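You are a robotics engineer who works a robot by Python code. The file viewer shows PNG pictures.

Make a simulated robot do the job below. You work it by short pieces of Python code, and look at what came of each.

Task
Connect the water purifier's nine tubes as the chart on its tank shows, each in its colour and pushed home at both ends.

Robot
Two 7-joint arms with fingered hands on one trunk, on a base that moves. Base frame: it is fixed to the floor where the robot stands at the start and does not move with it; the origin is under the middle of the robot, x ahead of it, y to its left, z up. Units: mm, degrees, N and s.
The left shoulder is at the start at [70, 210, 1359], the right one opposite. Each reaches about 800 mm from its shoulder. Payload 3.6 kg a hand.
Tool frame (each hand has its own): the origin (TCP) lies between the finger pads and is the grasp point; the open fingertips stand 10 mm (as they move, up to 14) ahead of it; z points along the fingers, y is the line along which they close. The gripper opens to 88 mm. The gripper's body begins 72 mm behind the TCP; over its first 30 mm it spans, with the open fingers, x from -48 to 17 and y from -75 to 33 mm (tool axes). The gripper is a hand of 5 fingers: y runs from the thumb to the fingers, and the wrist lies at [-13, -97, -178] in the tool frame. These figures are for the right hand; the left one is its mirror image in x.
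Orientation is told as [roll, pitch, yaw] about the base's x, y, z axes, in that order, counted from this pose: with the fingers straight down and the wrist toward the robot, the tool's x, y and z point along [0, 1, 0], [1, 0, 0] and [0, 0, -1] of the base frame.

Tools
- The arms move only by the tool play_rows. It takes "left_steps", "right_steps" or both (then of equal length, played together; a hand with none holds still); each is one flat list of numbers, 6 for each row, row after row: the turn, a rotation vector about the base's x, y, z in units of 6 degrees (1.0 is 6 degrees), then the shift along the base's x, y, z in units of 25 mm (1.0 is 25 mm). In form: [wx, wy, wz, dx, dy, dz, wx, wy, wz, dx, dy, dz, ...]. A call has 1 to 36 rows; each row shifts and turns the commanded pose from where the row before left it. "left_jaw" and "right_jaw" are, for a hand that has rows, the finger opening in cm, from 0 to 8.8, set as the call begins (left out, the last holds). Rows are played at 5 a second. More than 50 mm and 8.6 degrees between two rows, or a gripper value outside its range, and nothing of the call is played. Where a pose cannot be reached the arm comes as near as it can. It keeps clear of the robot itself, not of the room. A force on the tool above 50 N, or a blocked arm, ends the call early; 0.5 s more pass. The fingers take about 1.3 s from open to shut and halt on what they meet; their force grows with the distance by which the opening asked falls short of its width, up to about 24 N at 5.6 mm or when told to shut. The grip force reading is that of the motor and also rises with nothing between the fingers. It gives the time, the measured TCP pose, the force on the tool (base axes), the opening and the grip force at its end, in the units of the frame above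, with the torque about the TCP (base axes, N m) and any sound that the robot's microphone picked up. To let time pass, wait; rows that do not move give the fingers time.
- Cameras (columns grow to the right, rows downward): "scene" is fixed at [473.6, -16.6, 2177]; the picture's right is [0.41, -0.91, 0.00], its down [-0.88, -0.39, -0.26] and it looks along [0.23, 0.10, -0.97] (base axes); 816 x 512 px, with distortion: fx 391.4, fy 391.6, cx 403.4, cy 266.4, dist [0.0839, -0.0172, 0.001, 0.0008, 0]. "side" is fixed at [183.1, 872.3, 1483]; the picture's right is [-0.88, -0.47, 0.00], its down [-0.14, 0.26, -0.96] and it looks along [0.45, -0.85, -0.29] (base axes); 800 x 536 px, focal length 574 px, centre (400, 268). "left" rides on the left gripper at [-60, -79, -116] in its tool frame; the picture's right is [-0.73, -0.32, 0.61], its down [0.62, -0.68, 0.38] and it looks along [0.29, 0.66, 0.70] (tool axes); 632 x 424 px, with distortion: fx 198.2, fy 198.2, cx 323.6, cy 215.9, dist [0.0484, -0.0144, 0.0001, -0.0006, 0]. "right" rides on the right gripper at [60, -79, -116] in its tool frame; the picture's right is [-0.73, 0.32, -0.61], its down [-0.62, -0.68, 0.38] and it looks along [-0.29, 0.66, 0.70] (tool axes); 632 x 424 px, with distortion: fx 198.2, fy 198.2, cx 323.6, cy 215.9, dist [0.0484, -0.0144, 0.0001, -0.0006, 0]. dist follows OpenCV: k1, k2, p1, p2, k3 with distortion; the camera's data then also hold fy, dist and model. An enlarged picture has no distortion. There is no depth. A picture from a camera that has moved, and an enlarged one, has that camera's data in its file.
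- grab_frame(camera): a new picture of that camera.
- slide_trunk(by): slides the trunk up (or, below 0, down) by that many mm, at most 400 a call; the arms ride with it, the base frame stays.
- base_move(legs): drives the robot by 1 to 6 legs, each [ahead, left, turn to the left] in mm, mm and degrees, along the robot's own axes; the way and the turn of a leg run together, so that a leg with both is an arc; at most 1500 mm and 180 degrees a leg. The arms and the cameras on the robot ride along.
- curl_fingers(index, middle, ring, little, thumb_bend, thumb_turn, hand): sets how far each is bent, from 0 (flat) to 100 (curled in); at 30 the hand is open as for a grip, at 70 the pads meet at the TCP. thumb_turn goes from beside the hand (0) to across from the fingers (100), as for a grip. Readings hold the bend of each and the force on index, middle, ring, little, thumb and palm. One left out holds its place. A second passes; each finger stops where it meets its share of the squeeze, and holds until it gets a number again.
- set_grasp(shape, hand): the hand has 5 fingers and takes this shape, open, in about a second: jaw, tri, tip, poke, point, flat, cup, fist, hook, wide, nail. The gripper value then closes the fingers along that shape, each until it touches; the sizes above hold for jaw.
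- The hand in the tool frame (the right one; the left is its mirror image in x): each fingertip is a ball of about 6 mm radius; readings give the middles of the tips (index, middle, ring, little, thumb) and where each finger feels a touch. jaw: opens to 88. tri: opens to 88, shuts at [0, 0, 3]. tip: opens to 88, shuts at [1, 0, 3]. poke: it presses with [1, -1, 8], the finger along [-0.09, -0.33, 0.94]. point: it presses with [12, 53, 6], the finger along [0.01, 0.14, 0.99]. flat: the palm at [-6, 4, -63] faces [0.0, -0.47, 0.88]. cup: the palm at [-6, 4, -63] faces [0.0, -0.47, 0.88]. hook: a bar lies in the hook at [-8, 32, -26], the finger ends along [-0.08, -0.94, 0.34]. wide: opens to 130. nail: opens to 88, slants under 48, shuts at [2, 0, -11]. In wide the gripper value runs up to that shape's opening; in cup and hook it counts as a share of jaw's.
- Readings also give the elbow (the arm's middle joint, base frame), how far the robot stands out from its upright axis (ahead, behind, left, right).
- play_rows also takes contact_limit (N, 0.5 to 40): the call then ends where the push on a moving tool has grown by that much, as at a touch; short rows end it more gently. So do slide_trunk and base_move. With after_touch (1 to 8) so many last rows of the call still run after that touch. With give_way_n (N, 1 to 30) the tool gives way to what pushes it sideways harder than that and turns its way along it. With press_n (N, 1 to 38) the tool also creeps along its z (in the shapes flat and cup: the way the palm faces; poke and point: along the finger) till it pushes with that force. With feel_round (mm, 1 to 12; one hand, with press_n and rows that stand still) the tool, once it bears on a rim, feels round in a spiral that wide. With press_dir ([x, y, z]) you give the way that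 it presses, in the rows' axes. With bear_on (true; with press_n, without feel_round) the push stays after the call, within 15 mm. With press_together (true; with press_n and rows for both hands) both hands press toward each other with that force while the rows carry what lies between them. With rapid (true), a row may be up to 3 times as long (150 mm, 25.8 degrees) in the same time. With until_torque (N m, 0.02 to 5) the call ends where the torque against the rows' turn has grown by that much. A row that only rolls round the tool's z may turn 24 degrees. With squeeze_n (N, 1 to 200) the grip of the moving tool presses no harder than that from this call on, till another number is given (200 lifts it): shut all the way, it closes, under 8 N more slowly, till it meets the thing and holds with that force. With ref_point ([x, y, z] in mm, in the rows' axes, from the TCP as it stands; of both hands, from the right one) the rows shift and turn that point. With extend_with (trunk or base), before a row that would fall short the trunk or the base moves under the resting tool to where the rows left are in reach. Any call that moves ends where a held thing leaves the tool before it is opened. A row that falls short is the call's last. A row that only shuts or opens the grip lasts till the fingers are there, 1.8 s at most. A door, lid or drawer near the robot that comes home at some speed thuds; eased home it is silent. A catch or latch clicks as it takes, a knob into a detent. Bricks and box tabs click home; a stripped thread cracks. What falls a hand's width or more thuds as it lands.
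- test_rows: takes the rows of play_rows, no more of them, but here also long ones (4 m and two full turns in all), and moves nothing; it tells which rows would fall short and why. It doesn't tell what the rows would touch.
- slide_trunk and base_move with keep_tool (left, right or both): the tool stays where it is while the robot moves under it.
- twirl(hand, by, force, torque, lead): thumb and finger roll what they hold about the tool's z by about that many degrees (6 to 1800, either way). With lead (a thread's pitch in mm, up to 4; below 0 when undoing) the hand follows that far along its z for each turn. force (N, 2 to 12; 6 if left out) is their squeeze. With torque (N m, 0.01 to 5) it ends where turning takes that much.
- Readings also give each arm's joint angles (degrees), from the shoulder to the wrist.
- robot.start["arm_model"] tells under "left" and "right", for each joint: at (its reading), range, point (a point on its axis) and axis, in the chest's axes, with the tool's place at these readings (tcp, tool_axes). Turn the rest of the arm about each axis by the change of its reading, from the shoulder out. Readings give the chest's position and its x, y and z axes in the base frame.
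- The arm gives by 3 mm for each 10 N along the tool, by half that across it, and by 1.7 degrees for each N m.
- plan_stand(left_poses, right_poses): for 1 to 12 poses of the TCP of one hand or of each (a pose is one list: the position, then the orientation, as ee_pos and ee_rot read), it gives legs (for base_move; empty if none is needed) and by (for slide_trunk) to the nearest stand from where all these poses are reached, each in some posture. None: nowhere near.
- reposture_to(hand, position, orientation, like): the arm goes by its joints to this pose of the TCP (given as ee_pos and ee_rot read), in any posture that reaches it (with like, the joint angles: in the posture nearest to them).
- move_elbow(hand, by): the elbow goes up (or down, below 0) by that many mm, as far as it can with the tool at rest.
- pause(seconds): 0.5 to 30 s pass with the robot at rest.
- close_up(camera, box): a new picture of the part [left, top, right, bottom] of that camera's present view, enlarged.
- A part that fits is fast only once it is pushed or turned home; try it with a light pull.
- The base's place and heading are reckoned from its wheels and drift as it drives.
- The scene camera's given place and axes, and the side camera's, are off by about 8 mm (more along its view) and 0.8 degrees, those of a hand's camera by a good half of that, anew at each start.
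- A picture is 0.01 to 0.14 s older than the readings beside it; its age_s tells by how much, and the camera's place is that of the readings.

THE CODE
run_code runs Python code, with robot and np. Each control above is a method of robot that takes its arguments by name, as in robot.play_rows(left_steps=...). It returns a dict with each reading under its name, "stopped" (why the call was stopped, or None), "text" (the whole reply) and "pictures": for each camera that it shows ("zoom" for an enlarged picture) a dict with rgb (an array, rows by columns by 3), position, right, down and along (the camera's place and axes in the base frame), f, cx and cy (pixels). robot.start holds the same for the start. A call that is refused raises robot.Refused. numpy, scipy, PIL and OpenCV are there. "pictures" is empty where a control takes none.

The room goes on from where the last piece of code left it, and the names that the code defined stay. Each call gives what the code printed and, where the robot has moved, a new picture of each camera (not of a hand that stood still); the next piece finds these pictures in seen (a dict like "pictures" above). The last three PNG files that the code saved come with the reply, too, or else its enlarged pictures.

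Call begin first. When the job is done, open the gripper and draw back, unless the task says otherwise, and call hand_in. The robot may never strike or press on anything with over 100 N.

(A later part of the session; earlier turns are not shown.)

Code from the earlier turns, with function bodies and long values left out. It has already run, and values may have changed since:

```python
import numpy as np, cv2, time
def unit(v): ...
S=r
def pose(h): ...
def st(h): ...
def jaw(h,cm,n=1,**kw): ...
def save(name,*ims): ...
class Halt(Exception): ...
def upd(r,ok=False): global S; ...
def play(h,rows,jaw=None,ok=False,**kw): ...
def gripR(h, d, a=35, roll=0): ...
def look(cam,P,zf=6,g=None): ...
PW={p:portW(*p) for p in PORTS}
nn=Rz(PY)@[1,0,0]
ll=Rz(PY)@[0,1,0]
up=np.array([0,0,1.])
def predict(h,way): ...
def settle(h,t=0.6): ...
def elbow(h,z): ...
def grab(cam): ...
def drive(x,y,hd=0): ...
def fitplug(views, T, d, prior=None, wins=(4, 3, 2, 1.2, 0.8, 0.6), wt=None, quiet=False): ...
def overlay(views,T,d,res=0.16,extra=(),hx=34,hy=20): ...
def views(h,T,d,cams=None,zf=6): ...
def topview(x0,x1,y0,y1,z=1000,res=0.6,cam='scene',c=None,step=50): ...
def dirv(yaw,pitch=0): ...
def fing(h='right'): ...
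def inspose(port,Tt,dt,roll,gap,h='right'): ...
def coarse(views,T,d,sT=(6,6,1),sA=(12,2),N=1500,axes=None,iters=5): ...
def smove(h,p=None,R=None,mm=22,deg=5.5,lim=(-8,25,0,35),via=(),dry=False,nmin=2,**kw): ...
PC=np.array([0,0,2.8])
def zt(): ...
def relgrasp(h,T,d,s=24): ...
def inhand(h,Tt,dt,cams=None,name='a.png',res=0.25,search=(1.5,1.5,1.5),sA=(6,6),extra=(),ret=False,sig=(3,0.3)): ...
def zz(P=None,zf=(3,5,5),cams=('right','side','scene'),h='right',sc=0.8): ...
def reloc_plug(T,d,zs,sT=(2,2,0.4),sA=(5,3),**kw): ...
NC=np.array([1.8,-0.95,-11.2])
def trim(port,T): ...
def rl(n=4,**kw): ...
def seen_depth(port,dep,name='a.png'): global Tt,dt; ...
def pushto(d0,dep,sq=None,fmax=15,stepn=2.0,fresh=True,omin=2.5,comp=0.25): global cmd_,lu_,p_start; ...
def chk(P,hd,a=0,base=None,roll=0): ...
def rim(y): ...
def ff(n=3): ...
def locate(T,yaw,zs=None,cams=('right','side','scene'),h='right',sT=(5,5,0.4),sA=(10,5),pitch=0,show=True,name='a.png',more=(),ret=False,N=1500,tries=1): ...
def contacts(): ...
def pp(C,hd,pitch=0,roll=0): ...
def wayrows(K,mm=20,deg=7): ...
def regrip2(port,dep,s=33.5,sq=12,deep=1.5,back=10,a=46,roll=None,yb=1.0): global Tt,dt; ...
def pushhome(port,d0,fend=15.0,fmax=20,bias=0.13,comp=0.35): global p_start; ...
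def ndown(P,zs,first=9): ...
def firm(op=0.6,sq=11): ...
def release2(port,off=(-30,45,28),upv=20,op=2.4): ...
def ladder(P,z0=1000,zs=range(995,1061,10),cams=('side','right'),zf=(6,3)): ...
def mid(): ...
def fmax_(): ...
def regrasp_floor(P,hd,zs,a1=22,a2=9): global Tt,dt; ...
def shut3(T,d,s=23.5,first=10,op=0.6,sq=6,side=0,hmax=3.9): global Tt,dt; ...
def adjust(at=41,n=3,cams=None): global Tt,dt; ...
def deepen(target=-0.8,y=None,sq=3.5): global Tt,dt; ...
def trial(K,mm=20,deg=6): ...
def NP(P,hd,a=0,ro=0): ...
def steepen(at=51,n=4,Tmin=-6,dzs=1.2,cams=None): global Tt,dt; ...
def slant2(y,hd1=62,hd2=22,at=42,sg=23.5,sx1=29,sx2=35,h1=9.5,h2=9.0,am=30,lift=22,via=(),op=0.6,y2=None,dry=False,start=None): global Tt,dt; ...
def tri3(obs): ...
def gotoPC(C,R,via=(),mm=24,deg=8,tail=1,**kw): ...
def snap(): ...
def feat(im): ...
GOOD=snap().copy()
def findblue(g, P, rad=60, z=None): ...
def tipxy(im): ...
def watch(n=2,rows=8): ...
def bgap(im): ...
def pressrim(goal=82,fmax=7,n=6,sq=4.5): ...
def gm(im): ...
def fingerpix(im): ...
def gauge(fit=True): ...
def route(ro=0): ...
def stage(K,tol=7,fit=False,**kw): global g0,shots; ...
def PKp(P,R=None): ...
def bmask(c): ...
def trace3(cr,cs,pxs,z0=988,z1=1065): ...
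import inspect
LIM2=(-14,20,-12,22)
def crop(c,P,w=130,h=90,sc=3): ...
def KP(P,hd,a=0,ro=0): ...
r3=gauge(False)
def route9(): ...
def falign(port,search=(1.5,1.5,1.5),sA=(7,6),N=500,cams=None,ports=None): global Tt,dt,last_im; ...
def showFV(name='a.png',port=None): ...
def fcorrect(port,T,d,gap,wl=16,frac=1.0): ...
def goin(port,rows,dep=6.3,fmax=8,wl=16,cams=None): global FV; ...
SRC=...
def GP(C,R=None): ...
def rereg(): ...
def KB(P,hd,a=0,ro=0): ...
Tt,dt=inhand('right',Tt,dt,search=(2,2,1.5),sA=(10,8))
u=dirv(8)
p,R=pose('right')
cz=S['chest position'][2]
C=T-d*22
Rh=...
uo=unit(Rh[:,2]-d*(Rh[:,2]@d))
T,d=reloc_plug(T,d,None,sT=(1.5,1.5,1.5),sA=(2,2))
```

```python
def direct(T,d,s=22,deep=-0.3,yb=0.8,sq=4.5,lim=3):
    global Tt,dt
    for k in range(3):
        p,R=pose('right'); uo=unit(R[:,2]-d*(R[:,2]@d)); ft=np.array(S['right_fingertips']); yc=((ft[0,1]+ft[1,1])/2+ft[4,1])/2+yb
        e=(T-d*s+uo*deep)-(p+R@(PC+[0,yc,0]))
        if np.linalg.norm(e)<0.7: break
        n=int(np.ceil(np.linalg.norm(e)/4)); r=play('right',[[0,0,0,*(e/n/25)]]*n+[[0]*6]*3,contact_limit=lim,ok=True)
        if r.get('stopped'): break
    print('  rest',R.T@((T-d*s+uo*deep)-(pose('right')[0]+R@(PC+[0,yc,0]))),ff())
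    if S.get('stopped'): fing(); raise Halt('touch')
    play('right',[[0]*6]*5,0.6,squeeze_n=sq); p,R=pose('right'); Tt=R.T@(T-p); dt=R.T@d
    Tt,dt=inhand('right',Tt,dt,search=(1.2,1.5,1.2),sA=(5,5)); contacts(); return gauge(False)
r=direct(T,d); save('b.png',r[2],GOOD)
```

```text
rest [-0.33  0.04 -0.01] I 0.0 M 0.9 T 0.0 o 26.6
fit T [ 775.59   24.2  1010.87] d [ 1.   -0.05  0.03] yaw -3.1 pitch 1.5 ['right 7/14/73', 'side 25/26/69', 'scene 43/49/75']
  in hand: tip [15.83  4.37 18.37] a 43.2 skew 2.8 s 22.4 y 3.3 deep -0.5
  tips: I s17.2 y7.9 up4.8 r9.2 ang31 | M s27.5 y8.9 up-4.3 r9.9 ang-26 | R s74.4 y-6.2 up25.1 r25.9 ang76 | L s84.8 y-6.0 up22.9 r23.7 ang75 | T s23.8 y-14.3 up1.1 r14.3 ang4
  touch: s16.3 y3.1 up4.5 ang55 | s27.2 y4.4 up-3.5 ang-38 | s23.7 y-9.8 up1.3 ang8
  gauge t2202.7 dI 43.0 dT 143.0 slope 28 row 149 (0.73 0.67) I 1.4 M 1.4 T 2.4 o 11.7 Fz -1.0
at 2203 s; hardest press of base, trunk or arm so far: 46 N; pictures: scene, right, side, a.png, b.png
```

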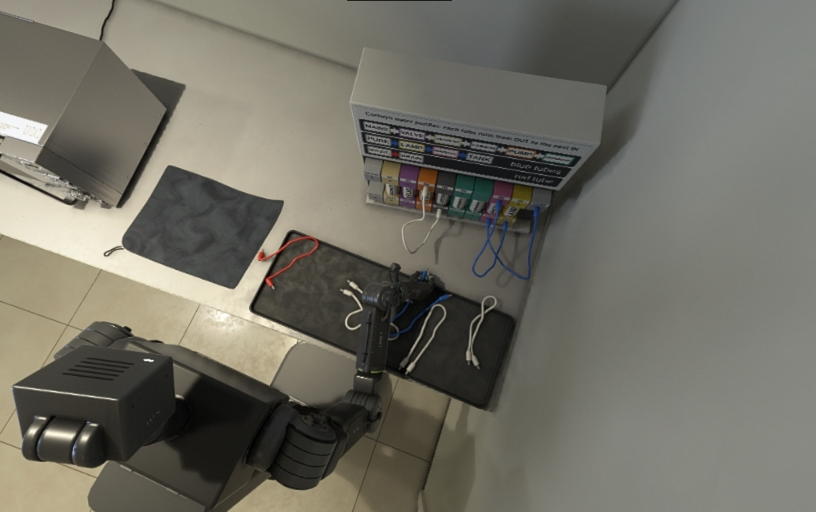

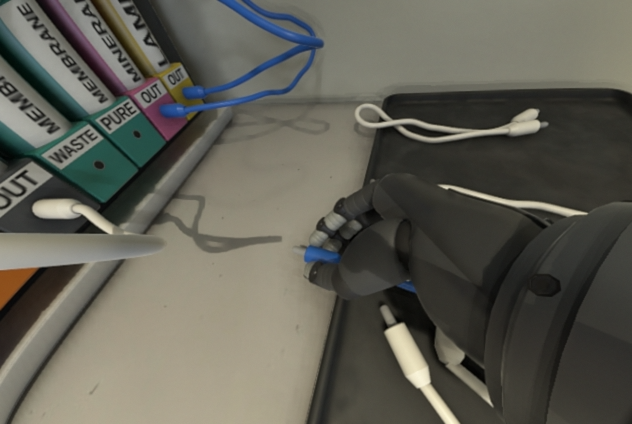

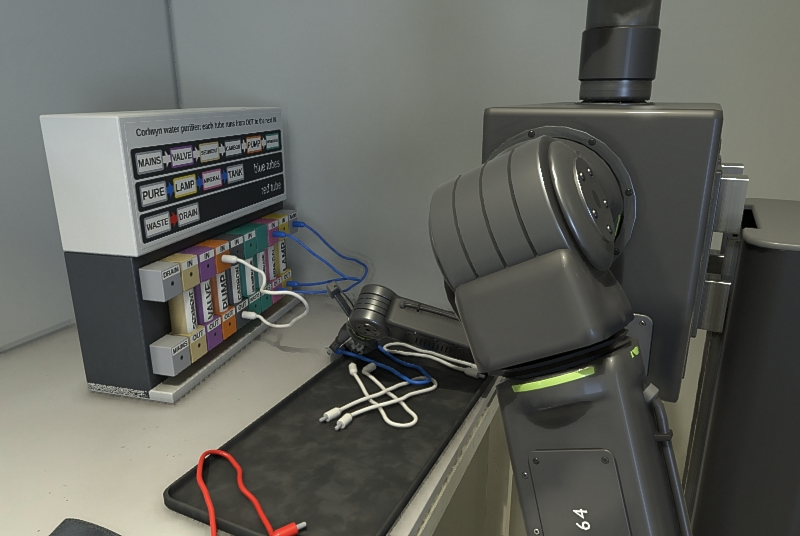

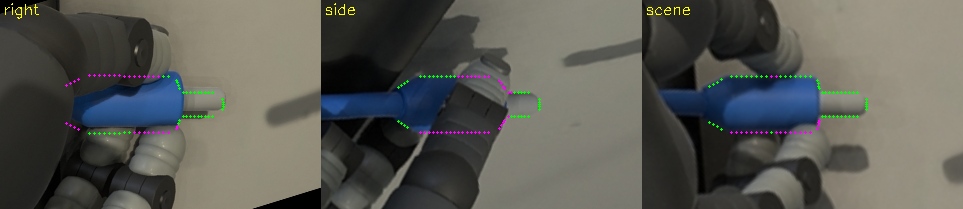

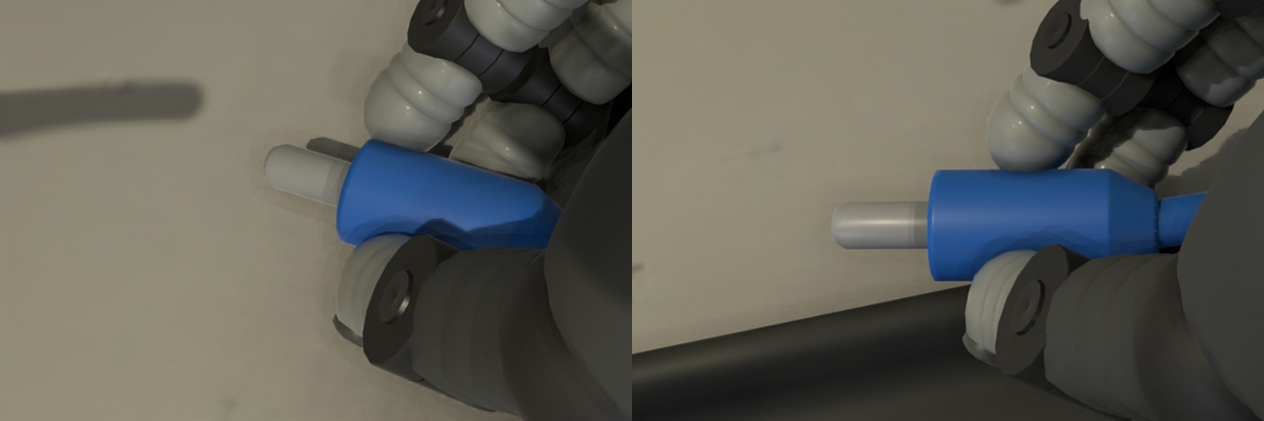

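```python
GOOD9=r3[2].copy()
play('right',[[0]*6]*4,0.0,squeeze_n=10.5); ra=gauge(False)
play('right',[[0,0,0,0,0,6/25]]*2+[[0]*6]*2); rb=gauge(False)
play('right',[[0]*6]*5); rc=gauge(False); contacts()
save('a.png',rc[2],GOOD9)
```

```text
gauge t2203.7 dI 37.5 dT 133.0 slope 24 row 151 (0.73 0.66) I 3.4 M 3.5 T 6.3 o 10.4 Fz 1.0
  gauge t2204.6 dI 36.2 dT 134.0 slope 26 row 150 (0.78 0.65) I 3.5 M 3.0 T 6.5 o 10.3 Fz -0.6
  gauge t2205.7 dI 36.2 dT 134.0 slope 26 row 150 (0.78 0.65) I 3.5 M 2.9 T 6.4 o 10.3 Fz -0.3
  tips: I s16.1 y7.4 up5.2 r9.1 ang35 | M s26.5 y7.0 up-4.5 r8.4 ang-32 | R s77.2 y-5.2 up27.1 r27.5 ang79 | L s86.9 y-4.9 up24.3 r24.8 ang79 | T s23.8 y-14.3 up1.1 r14.3 ang4
  touch: s16.3 y3.3 up3.5 ang46 | s27.0 y3.7 up-3.5 ang-44 | s23.1 y-9.1 up1.3 ang8
at 2206 s; hardest press of base, trunk or arm so far: 46 N; pictures: scene, right, side, a.png
```

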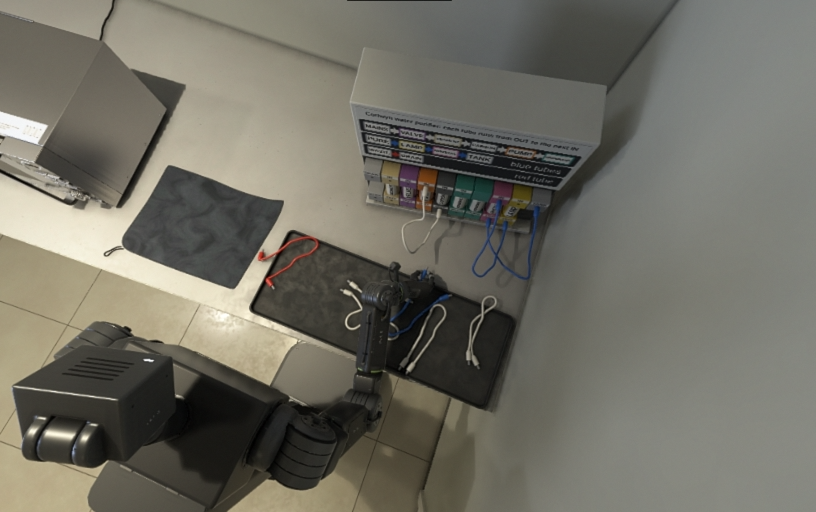

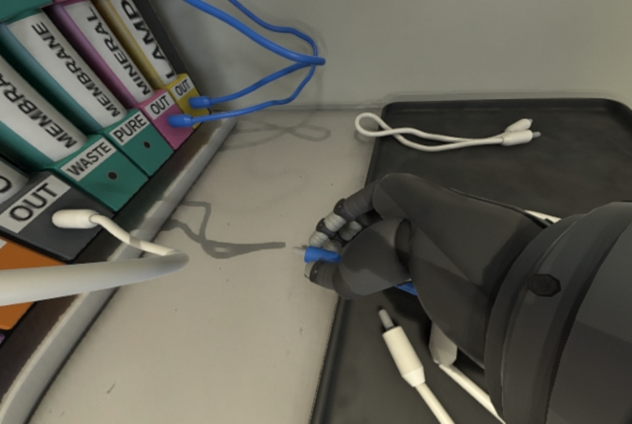

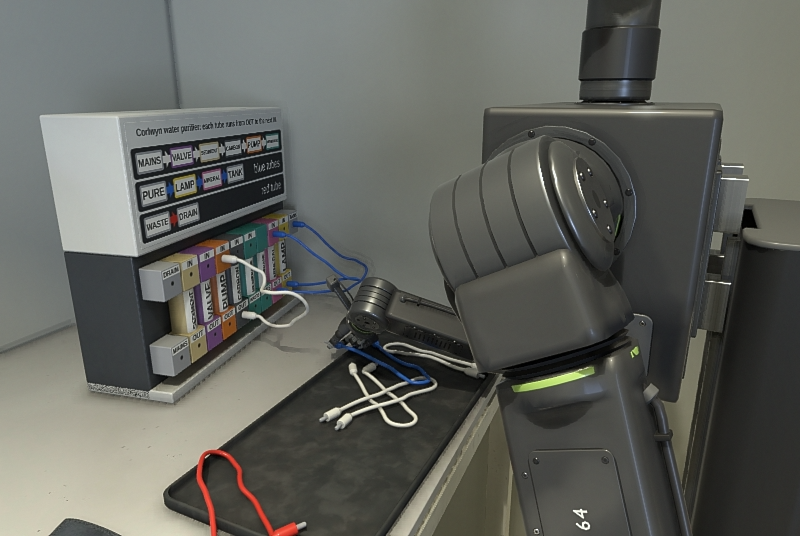

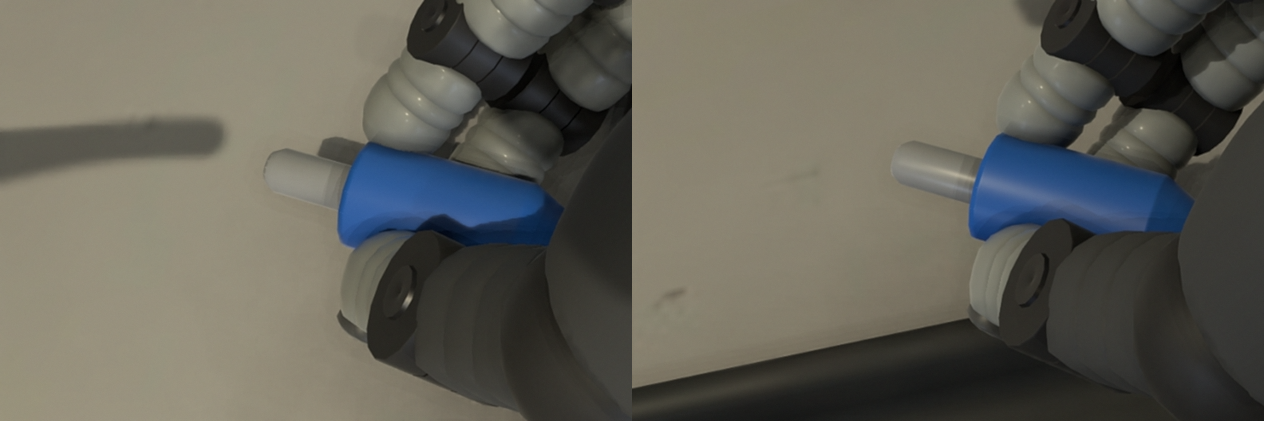

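```python
src=inspect.getsource(falign).replace('srch=6','srch=10'); exec(src,globals()); SRC['falign']=src
Tt,dt=inhand('right',Tt,dt,search=(1.2,1.5,1.2),sA=(5,5),name=None)
port=('B',6)
K=[pose('right'),pp((765,5,1050),0,8,8),pp((820,-12,1062),0,6,8),pp((890,-30,1061),8,3,6),inspose(port,Tt,dt,6,10)]
rows=wayrows(K,mm=18,deg=5); t=trial(K+[inspose(port,Tt,dt,6,-24)],mm=18,deg=5); pr=predict('right',K[1:]); print(t,pr)
if 'every' in t[1] and pr[0][1]>20:
    res=goin(port,rows,wl=20)
    if res: T,d=seen_depth(port,6.3,name='b.png')
st('right')
```

```text
fit T [ 775.34   25.24 1020.92] d [ 1.   -0.04 -0.04] yaw -2.2 pitch -2.0 ['right 30/32/73', 'side 16/22/69', 'scene 34/41/73']
  in hand: tip [13.45  4.1  19.83] a 46.8 skew 2.4 s 21.8 y 3.2 deep -1.9
(17, 'every row is in reach') (array([ 46.2 ,  67.96,  18.88, 174.7 ]), np.float64(11.804961819665593), array([ 40.03,  16.97, -15.71,  57.72,  -9.32, -51.08, 107.85]), array([ 484.77,   -1.31, 1187.39]))
reloc [('B6', 0.88), ('B5', 0.92)] change [0.6  0.75 0.93 0.01] rms 0.02
fit T [ 957.98  -42.66 1057.85] d [ 0.97  0.21 -0.1 ] yaw 12.3 pitch -6.0 ['right 35/36/71', 'side 34/38/71', 'scene 29/34/71']
  t2209.3 a 53.0 skew 2.5 s 22.4 y 3.0 deep 0.2 | gap 9.9 left -1.73 up -2.09 nose left 0.2 up -6.0 | I 4.1 M 4.2 T 7.7 o 8.9
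reloc [('B6', 0.86), ('B5', 0.92)] change [-0.18 -0.47 -0.42  0.  ] rms 0.01
fit T [ 963.09  -39.29 1056.75] d [ 0.97  0.21 -0.1 ] yaw 12.4 pitch -5.7 ['right 32/32/69', 'side 35/36/71', 'scene 29/34/71']
  t2213.0 a 58.6 skew 3.1 s 22.8 y 4.9 deep -1.3 | gap 3.9 left 0.93 up -2.77 nose left 0.3 up -5.7 | I 3.1 M 4.0 T 6.0 o 9.5
reloc [('B6', 0.87), ('B5', 0.93)] change [-0.22  0.28 -0.69  0.01] rms 0.04
fit T [ 963.85  -40.59 1056.45] d [ 0.98  0.19 -0.06] yaw 10.8 pitch -3.4 ['right 30/32/69', 'side 35/41/71', 'scene 32/35/71']
  t2216.0 a 61.6 skew 4.9 s 22.8 y 3.2 deep -2.6 | gap 3.3 left -0.83 up -2.38 nose left -1.3 up -3.4 | I 3.9 M 4.5 T 6.0 o 8.3
reloc [('B6', 0.88), ('B5', 0.93)] change [1.02 0.53 0.72 0.01] rms 0.01
fit T [ 964.56  -40.94 1057.6 ] d [0.99 0.16 0.  ] yaw 9.1 pitch 0.0 ['right 32/33/69', 'side 41/47/69', 'scene 33/35/71']
  t2219.7 a 61.3 skew 7.7 s 24.7 y 2.2 deep -2.8 | gap 3.8 left -1.62 up -1.95 nose left -3.0 up 0.0 | I 2.8 M 4.9 T 5.7 o 8.0
HALT not aligned
right t 2219.7 p [937.5, -43.7, 1061.9] rot [62.1, 5.4, -73.2] F [-0.2, 0.3, -0.4] M [0.02, -0.01, -0.01] open 8.0 grip 7.6 
   q [33.8, 16.6, -12.3, 59.3, -18.1, -34.5, 120.5] elbow [460.8, 1.7, 1165.3]
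at 2221 s; hardest press of base, trunk or arm so far: 46 N; pictures: scene, right, side, a.png
```

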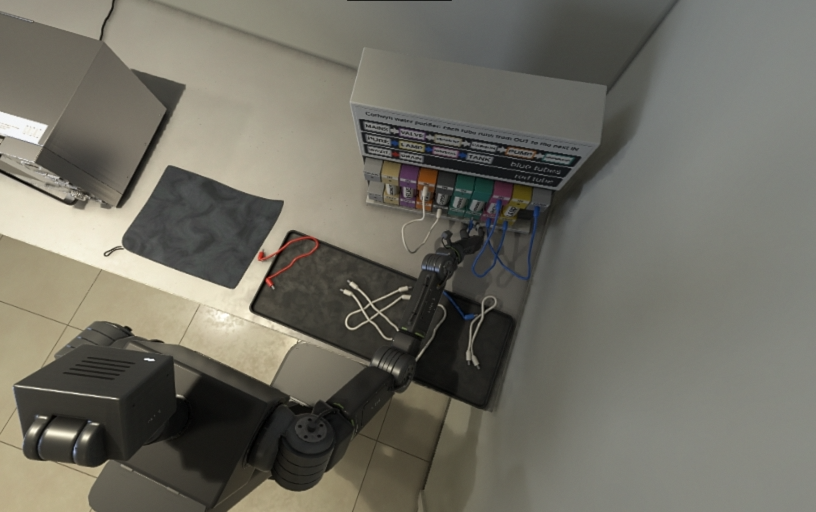

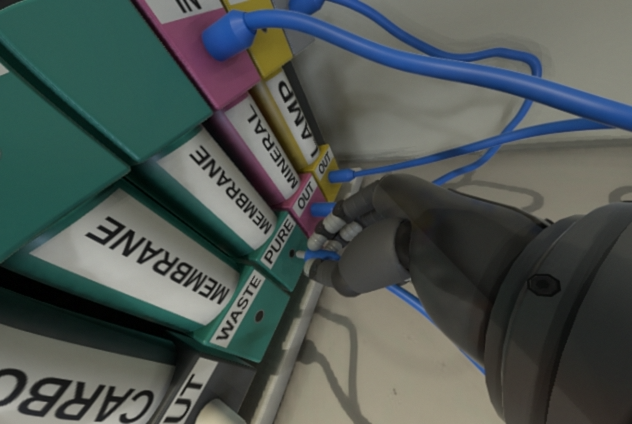

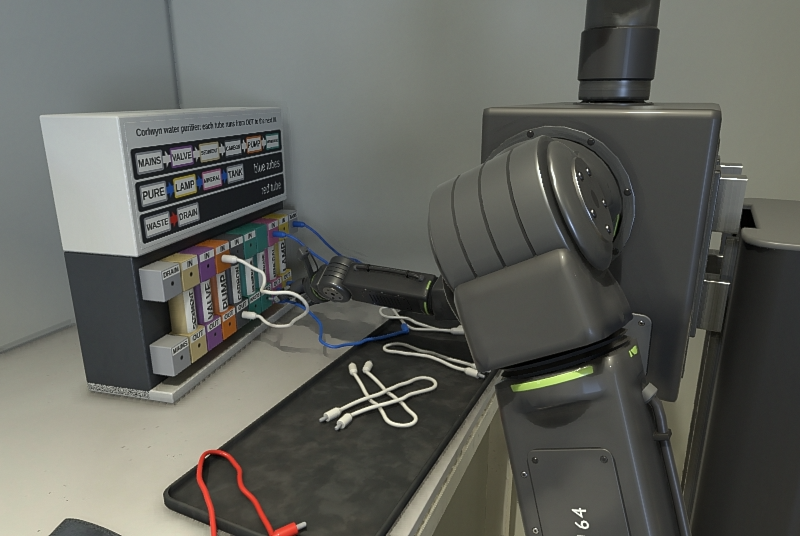

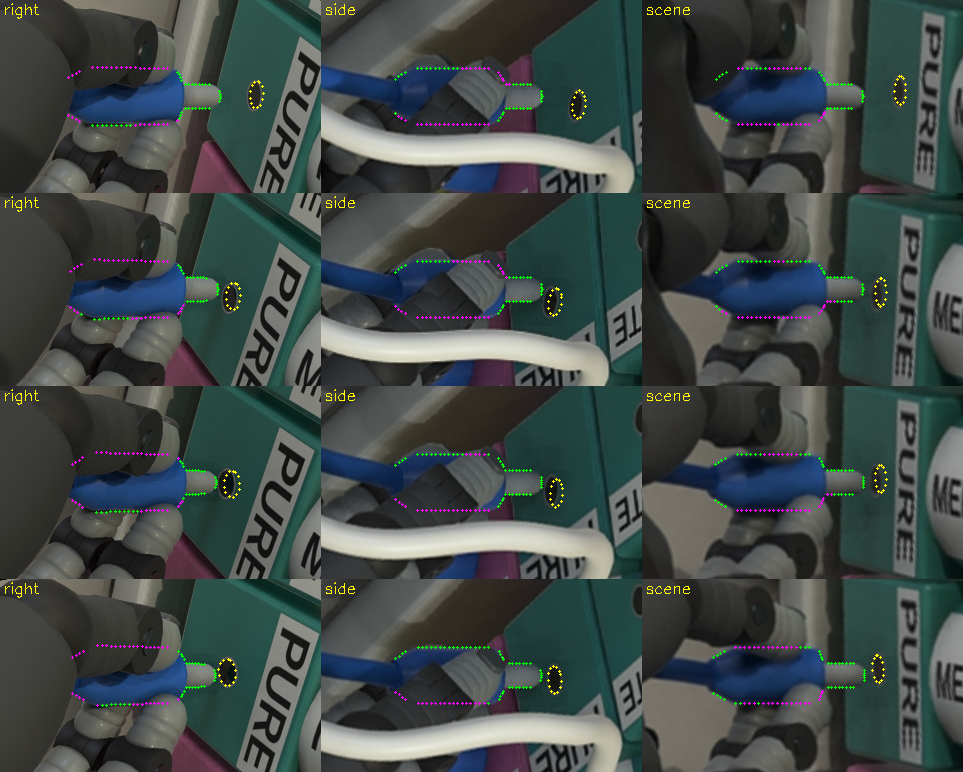

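```python
FV=[]
p,R=pose('right'); T0=p+R@Tt; d0=R@dt; v=views('right',T0,d0)
T,d=fitplug(v,T0,d0,lambda T_,d_: np.r_[((T_-d_*25)-(T0-d0*25))/3,(d_-d0)/0.3],wins=(2,1.2,0.7)); e=T-PW[port]; print(-e@nn,e@ll,e[2],ff())
res=None
if np.degrees(np.arccos(d@nn))<8 and S['right_opening']>4:
    g=trim(port,T-up*0.3); res=pushto(-g,6.3,fmax=8)
save('a.png',overlay(v,T,d,res=0.25,hx=40,hy=24))
if res: T,d=seen_depth(port,6.3,name='b.png')
```

```text
fit T [ 964.95  -42.02 1058.06] d [0.99 0.07 0.12] yaw 3.9 pitch 6.8 ['right 27/30/69', 'side 35/42/69', 'scene 30/32/73']
3.6553392474625324 -2.7620026054747613 -1.4850211300988576 I 2.8 M 4.9 T 5.7 o 8.0
at 2226 s; hardest press of base, trunk or arm so far: 46 N; pictures: a.png
```

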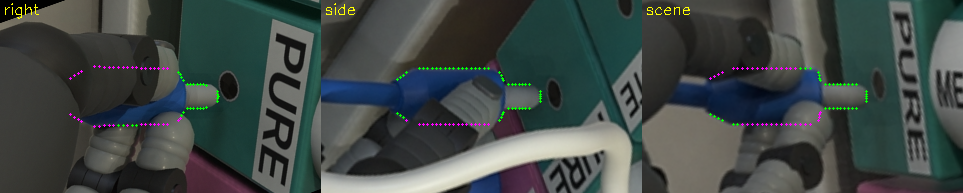

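```python
p,R=pose('right')
play('right',wayrows([(p,R),(p-nn*35+ll*10-up*10,R),(p-nn*70+ll*25-up*28,R)],mm=25),contact_limit=None) if False else play('right',wayrows([(p,R),(p-nn*35+ll*10-up*8,R),(p-nn*70+ll*25-up*22,R)],mm=25))
print(ff()); st('right')
save('a.png',*zz((860,-40,1020),zf=(1.5,4,4)))
```

```text
>> stopped in row 2 (right hand): the held thing left the tool; the commanded pose is now the measured one
Traceback (most recent call last):
  File "code427", line 2, in <module>
    play('right',wayrows([(p,R),(p-nn*35+ll*10-up*10,R),(p-nn*70+ll*25-up*28,R)],mm=25),contact_limit=None) if False else play('right',wayrows([(p,R),(p-nn*35+ll*10-up*8,R),(p-nn*70+ll*25-up*22,R)],mm=25))
                                                                                                                          ~~~~^^^^^^^^^^^^^^^^^^^^^^^^^^^^^^^^^^^^^^^^^^^^^^^^^^^^^^^^^^^^^^^^^^^^^^^^^^^^^^^
  File "code9", line 17, in play
    r=upd(robot.play_rows(**a,**kw),ok)
  File "code9", line 11, in upd
    if (r.get('stopped') and not ok) or bad: raise Halt(str(r.get('stopped')))
                                             ^^^^^^^^^^^^^^^^^^^^^^^^^^^^^^^^^
Halt: stopped in row 2 (right hand): the held thing left the tool; the commanded pose is now the measured one
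at 2229 s; hardest press of base, trunk or arm so far: 46 N; pictures: scene, right, side
```

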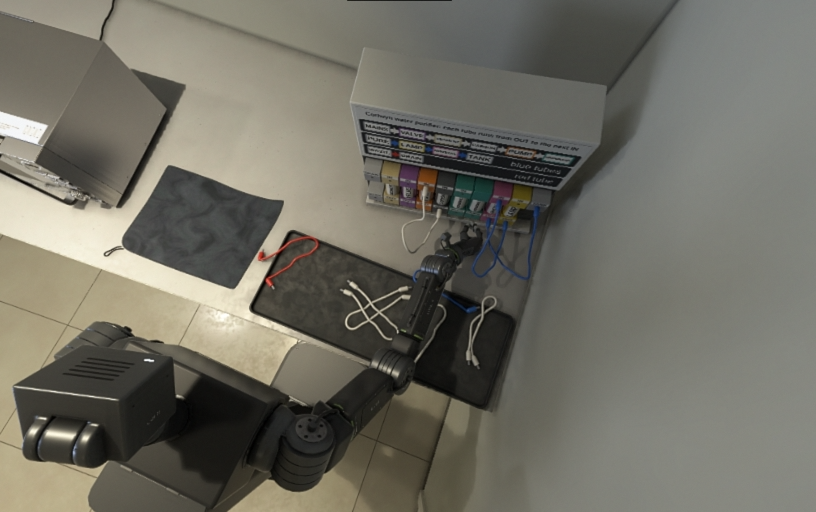

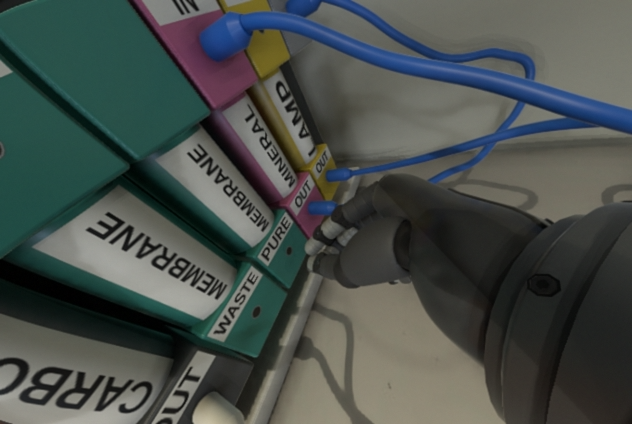

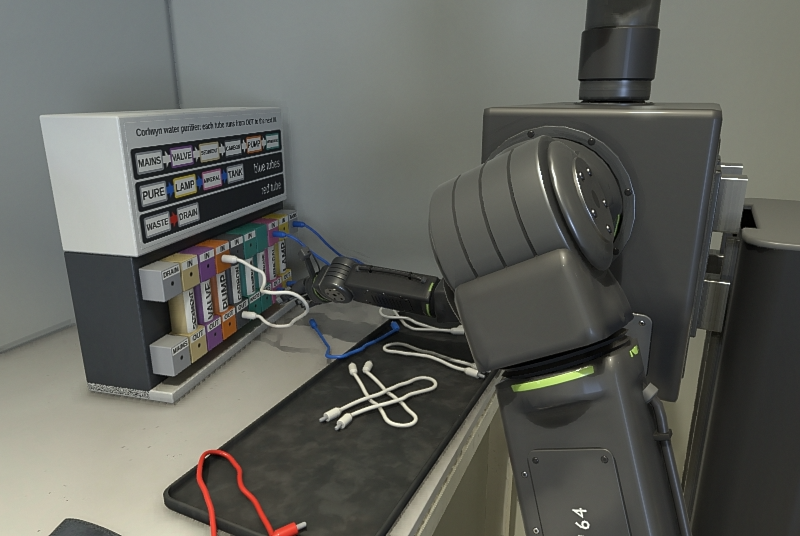

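```python
jaw('right',2.1,2); p,R=pose('right')
smove('right',*GP((790,-25,1110),gripR('right',dirv(35),30,0)),via=[(p-nn*50+ll*15+up*15,R)],contact_limit=4,ok=True)
try: elbow('right',1330)
except Exception as e: print(e)
smove('right',*GP((760,-90,1120),gripR('right',dirv(60),15,0)),contact_limit=4,ok=True)
st('right'); rl(srch=9); g=grab('right')
save('a.png',topview(660,940,-200,100,z=996,res=0.42,cam='right',c=g),topview(660,940,-200,100,z=996,res=0.42)); save('b.png',look('side',(780,-50,1000),5))
```

```text
off target by 3.7 mm 0.2 deg [ 0.95 -1.3   3.38]
right t 2243.2 p [758.1, -90.0, 1121.8] rot [14.7, 0.1, -29.8] F [1.4, -0.3, 0.5] M [-0.02, 0.0, -0.03] open 22.8 grip 0.1 
   q [71.3, 73.2, -86.2, 102.2, 49.1, -50.2, 79.2] elbow [385.5, -205.5, 1361.0]
reloc [('T8', 0.98), ('B5', 0.96), ('B6', 0.96), ('B3', 0.98)] change [ 0.01  0.66 -0.47  0.03] rms 0.02
at 2243 s; hardest press of base, trunk or arm so far: 46 N; pictures: scene, right, side, a.png, b.png
```

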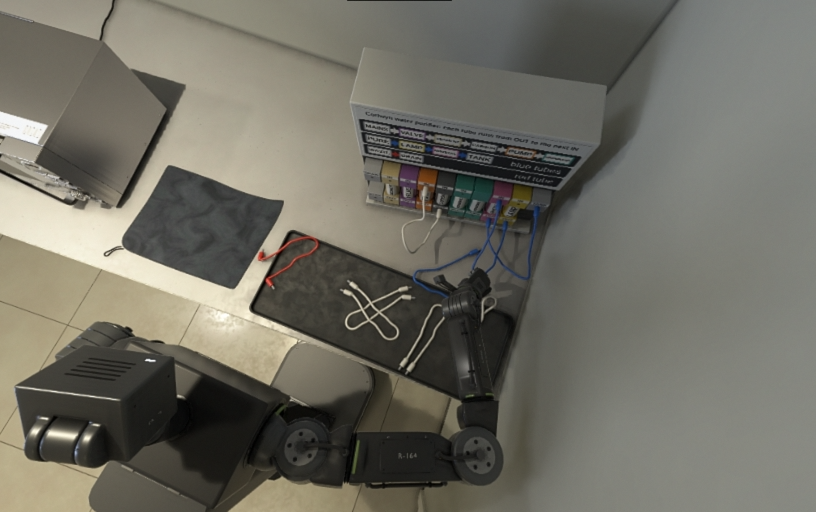

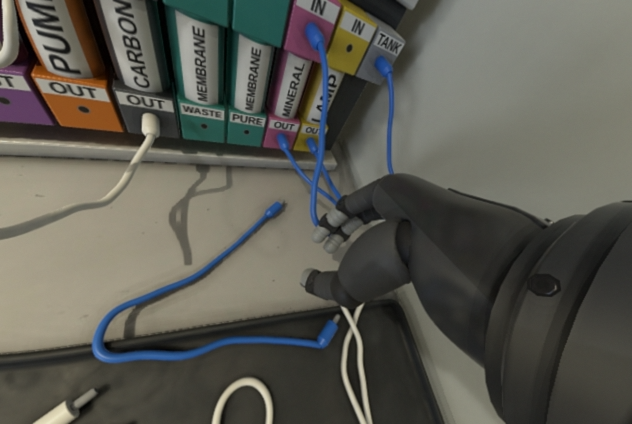

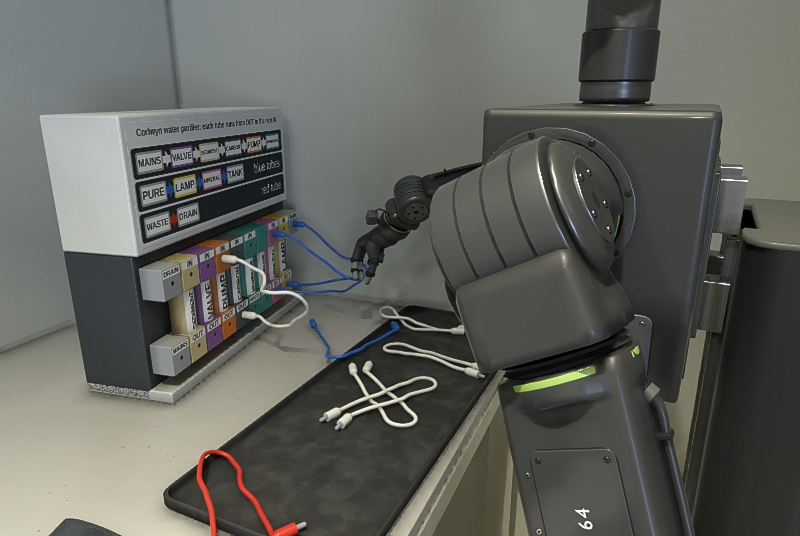

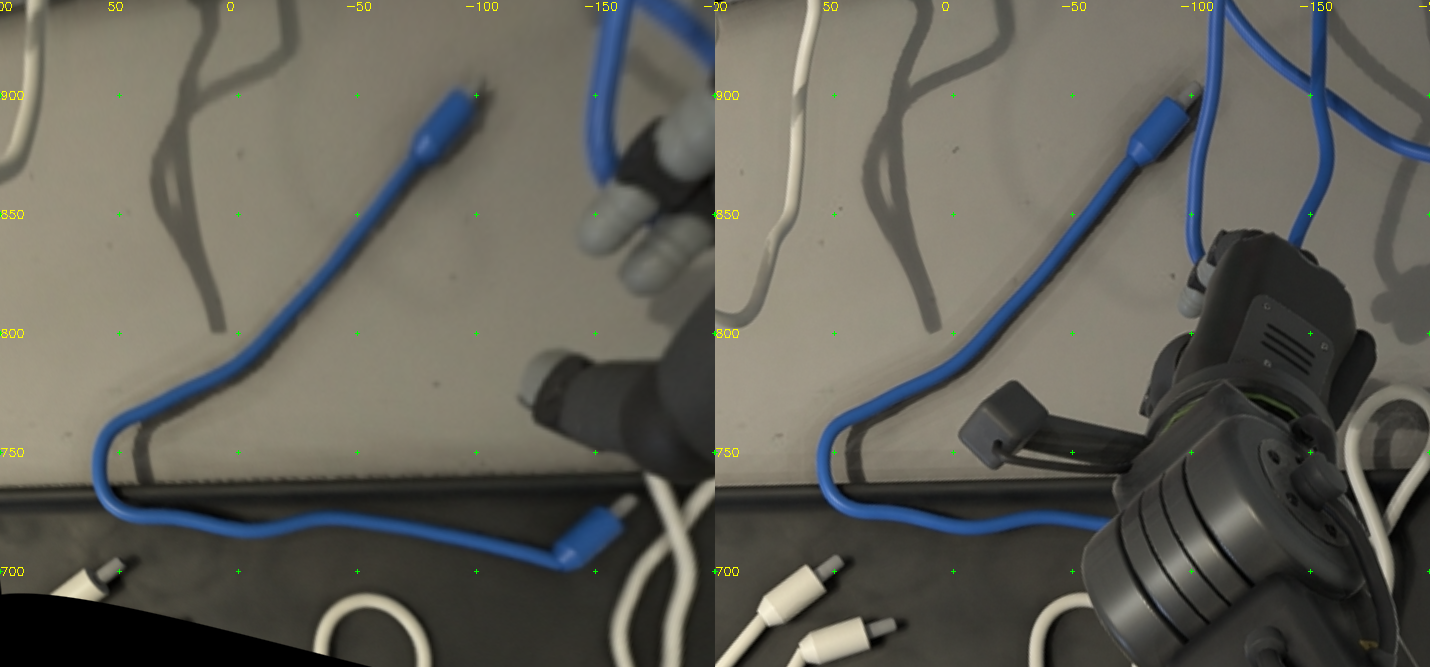

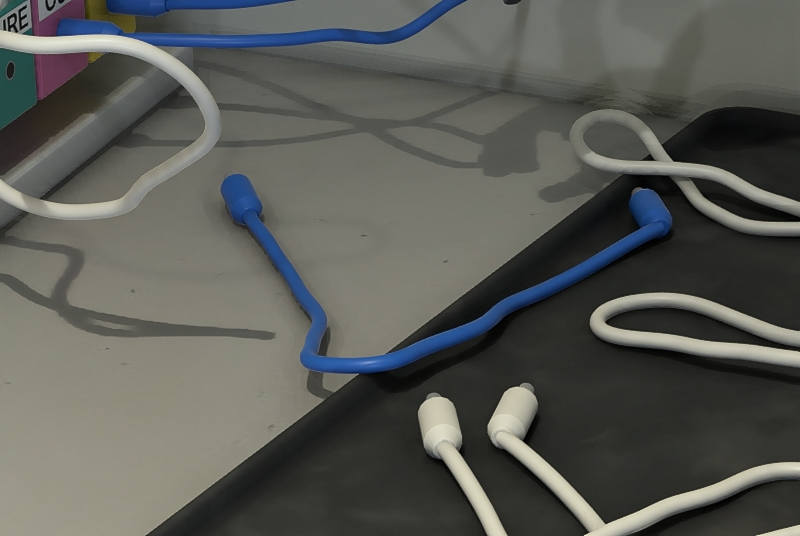

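```python
upd(robot.set_grasp(shape='nail',hand='right')); jaw('right',2.2,2)
smove('right',*NP((826,-37,1006),-10,8),via=[NP((770,-30,1110),25,10),NP((820,-30,1070),0,8),NP((826,-37,1030),-10,8)],lim=LIM2,mm=18,contact_limit=4,ok=True); settle('right',0.5); st('right')
save('a.png',*zz((826,-37,998),zf=(3,6,6)))
```

```text
right t 2255.2 p [826.2, -36.9, 993.9] rot [8.0, 0.0, -100.0] F [-0.7, -0.1, 0.0] M [0.0, -0.01, 0.01] open 21.8 grip 0.1 
   q [77.2, 20.0, -120.4, 43.9, 71.7, -76.1, 139.0] elbow [560.0, -3.0, 1316.8]
at 2255 s; hardest press of base, trunk or arm so far: 46 N; pictures: scene, right, side, a.png
```

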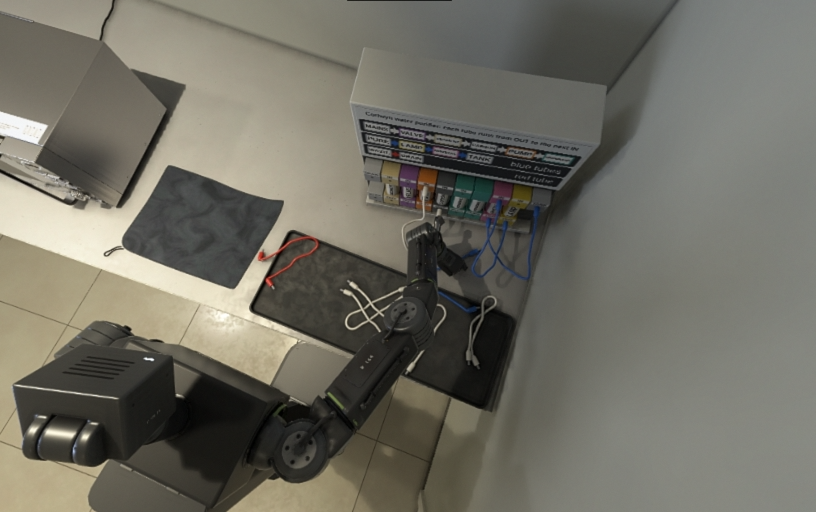

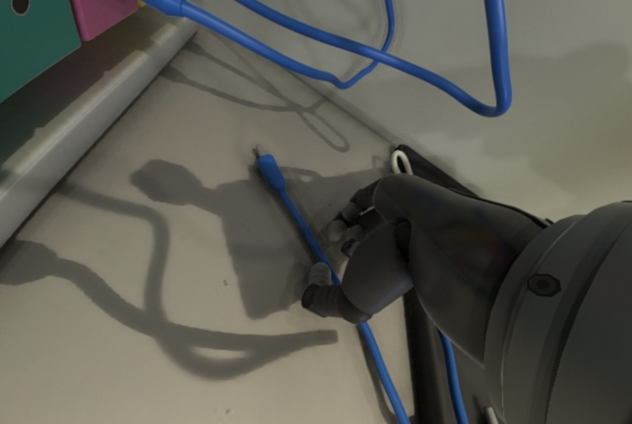

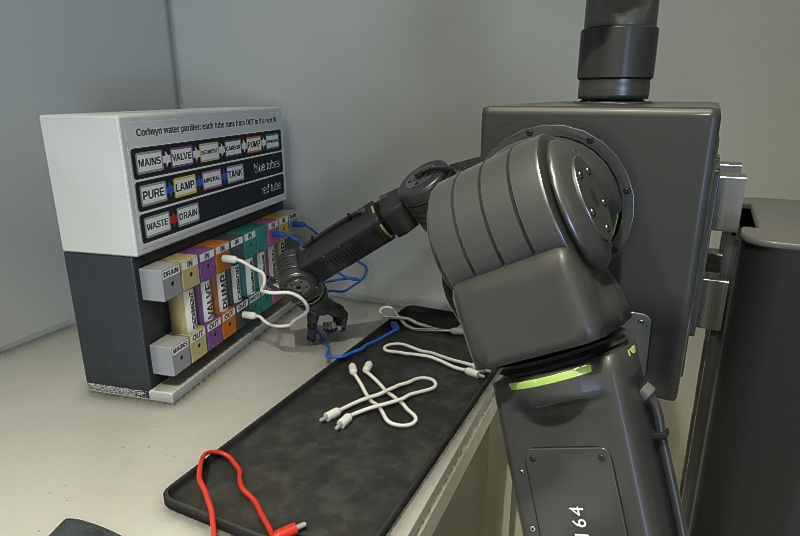

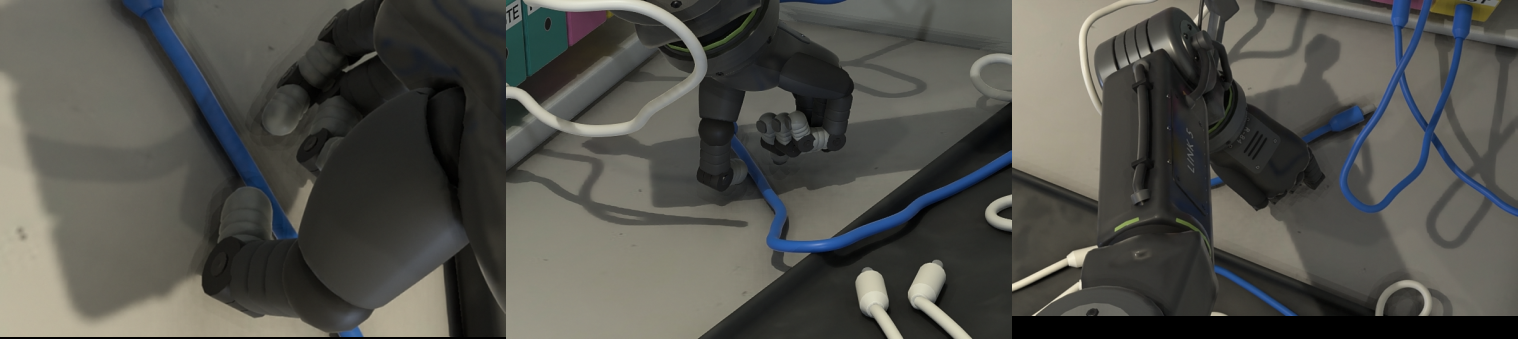

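```python
ndown((826,-36),zt(),first=5)
r=smove('right',*NP((815,10,1270),35,12),via=[NP((824,-36,1030),-5,8),NP((795,-30,1110),20,10),NP((790,-10,1200),32,12)],lim=LIM2,mm=16,contact_limit=4,ok=True)
settle('right',1.0); st('right')
save('a.png',look('side',(790,-30,1130),2.6),look('scene',(790,-30,1050),3.5))
```

```text
>> stopped in row 6 (right hand): the force on the tool changed by as much as was asked; the commanded pose now lies on the row's line, as far along as the tool got
  tips [[3.6, 4.6, -9.7], [-6.6, -2.4, -47.2], [0.8, -10.1, -12.4]] touch [[2.2, 4.8, -4.1], [-1.9, -6.2, -4.4]] f [0.8, 0.0, 0.1, 0.0, 0.4, 0.1] open 1.6 grip 4.8 t 2259.3
right t 2273.0 p [815.9, 8.2, 1257.8] rot [12.0, 0.1, -55.4] F [-0.7, 0.9, -0.4] M [-0.02, 0.01, 0.0] open 0.5 grip 2.7 
   q [116.9, 44.3, -122.1, 95.7, 68.4, -75.1, 112.9] elbow [491.5, -116.5, 1493.2]
at 2273 s; hardest press of base, trunk or arm so far: 46 N; pictures: scene, right, side, a.png
```

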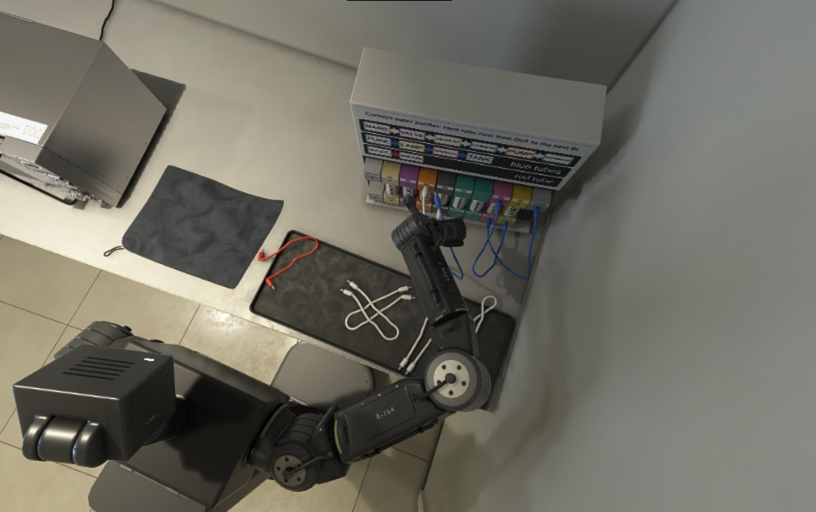

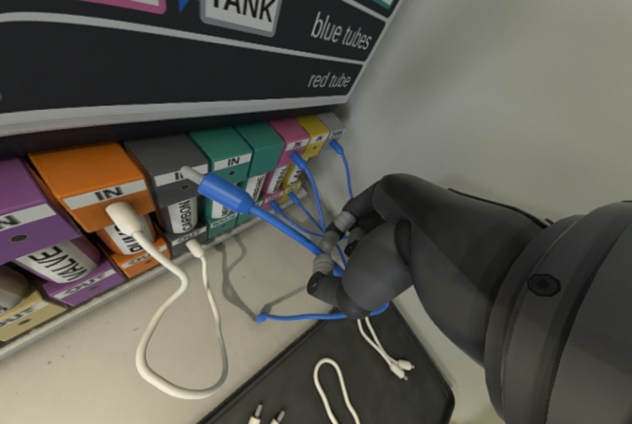

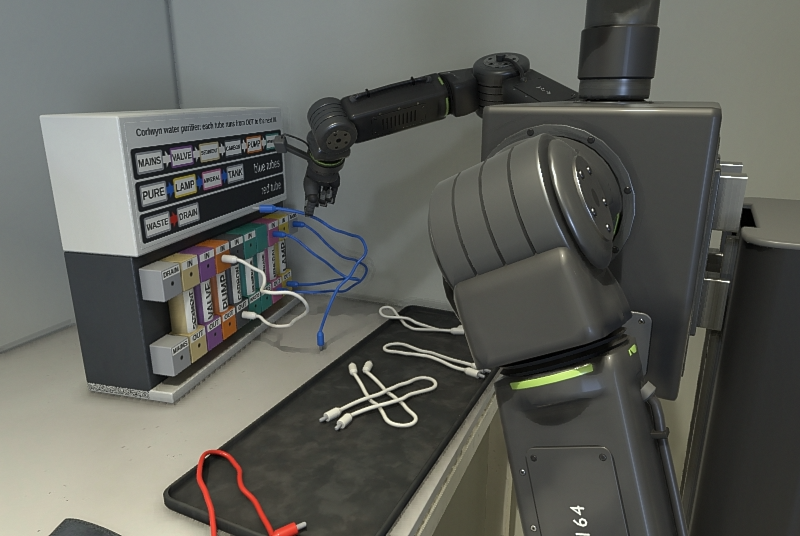

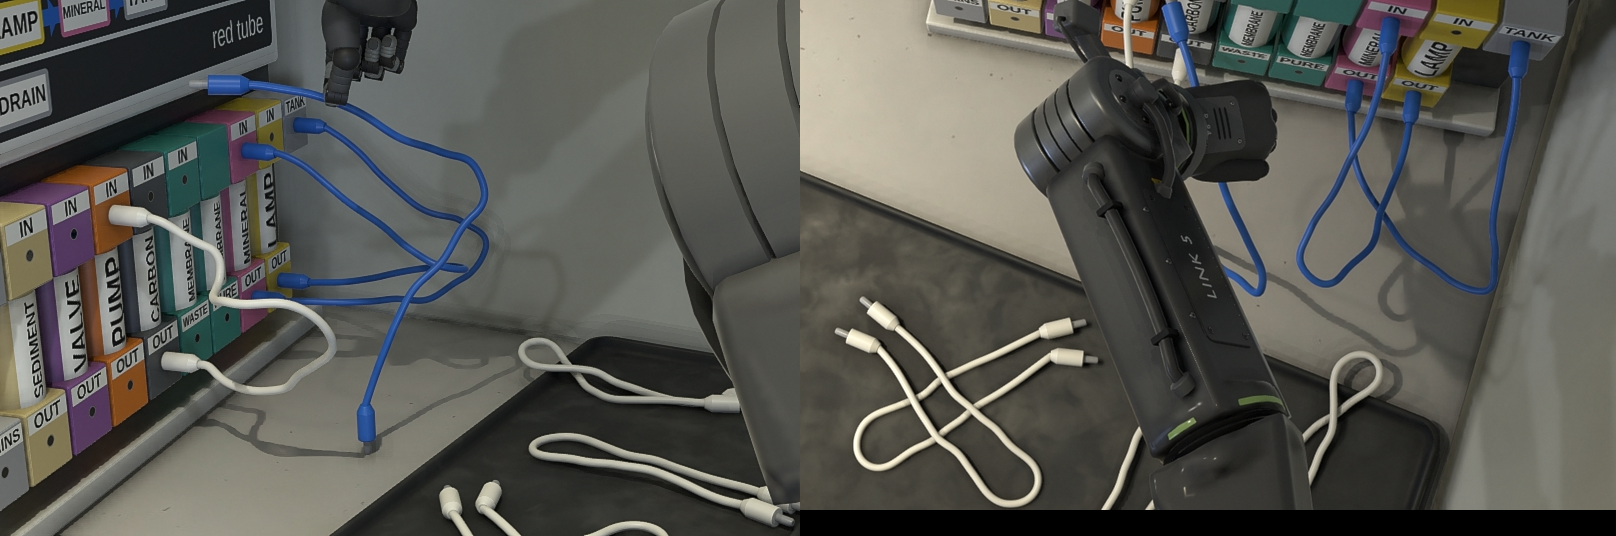

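```python
def tipguess(pr,ps,br,bs):
    gr,gs=grab('right'),grab('side'); t=tri3([(gr,pr),(gs,ps)]); b=tri3([(gr,br),(gs,bs)]); d=unit(t-b); return t,d
def nfit(T0,d0,sT=(3,3,3),sA=(6,6),N=2000,name='a.png',port=None,cams=None):
    global Tt,dt
    v=views('right',T0,d0,cams); T,d=coarse(v,T0,d0,sT,sA,N=N); T,d=fitplug(v,T,d,None,wins=(2,1.2,0.8,0.6))
    p,R=pose('right'); Tt=R.T@(T-p); dt=R.T@d; ring=[] if port is None else [PW[port]+3.5*(ll*np.cos(t)+up*np.sin(t)) for t in np.arange(0,6.28,0.5)]
    print('  in hand tip-NC',Tt-NC,'a %.1f skew %.1f'%(np.degrees(np.arctan2(dt[2],dt[0])),np.degrees(np.arcsin(dt[1]))),ff())
    if port is not None: e=T-PW[port]; print('  gap %.1f left %.2f up %.2f nose left %.1f up %.1f'%(-e@nn,e@ll,e[2],np.degrees(np.arcsin(d@ll)),np.degrees(np.arcsin(d[2]))))
    if name: save(name,overlay(v,T,d,res=0.3,hx=55,hy=26,extra=ring))
    return T,d
rl(srch=9); t,d=tipguess((182,172),(256,209),(252,209),(276,209)); print(t,d)
T,d=nfit(t,d,N=5000)
p,R=pose('right')
K=[NP((812,-25,1190),28,13),NP((815,-50,1120),20,14),NP((825,-62,1075),14,15)]
smove('right',*K[-1],via=K[:-1],lim=LIM2,mm=14,contact_limit=3,ok=True); settle('right',0.6); st('right')
save('b.png',*zz((830,-30,1040),zf=(1.2,4,4)))
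```

```text
reloc [('T2', 0.96), ('T4', 0.82), ('T5', 0.96), ('B3', 0.99)] change [-0.85 -0.36  0.12  0.05] rms 0.03
[ 885.53   71.39 1280.4 ] [0.73 0.68 0.09]
fit T [ 890.87   71.46 1279.82] d [0.79 0.62 0.05] yaw 38.1 pitch 3.0 ['right 72/73/73', 'side 73/77/77', 'scene 66/67/73']
  in hand tip-NC [98.27 -8.59  9.98] a 9.0 skew -3.5 I 0.1 M 0.0 T 0.1 o 0.5
right t 2282.6 p [826.5, -62.5, 1064.1] rot [15.2, 0.1, -75.6] F [-0.3, 0.0, -0.9] M [0.01, -0.04, 0.0] open 0.6 grip 3.1 
   q [91.5, 40.4, -124.6, 78.4, 54.6, -65.9, 137.2] elbow [523.2, -99.6, 1384.1]
at 2283 s; hardest press of base, trunk or arm so far: 46 N; pictures: scene, right, side, a.png, b.png
```

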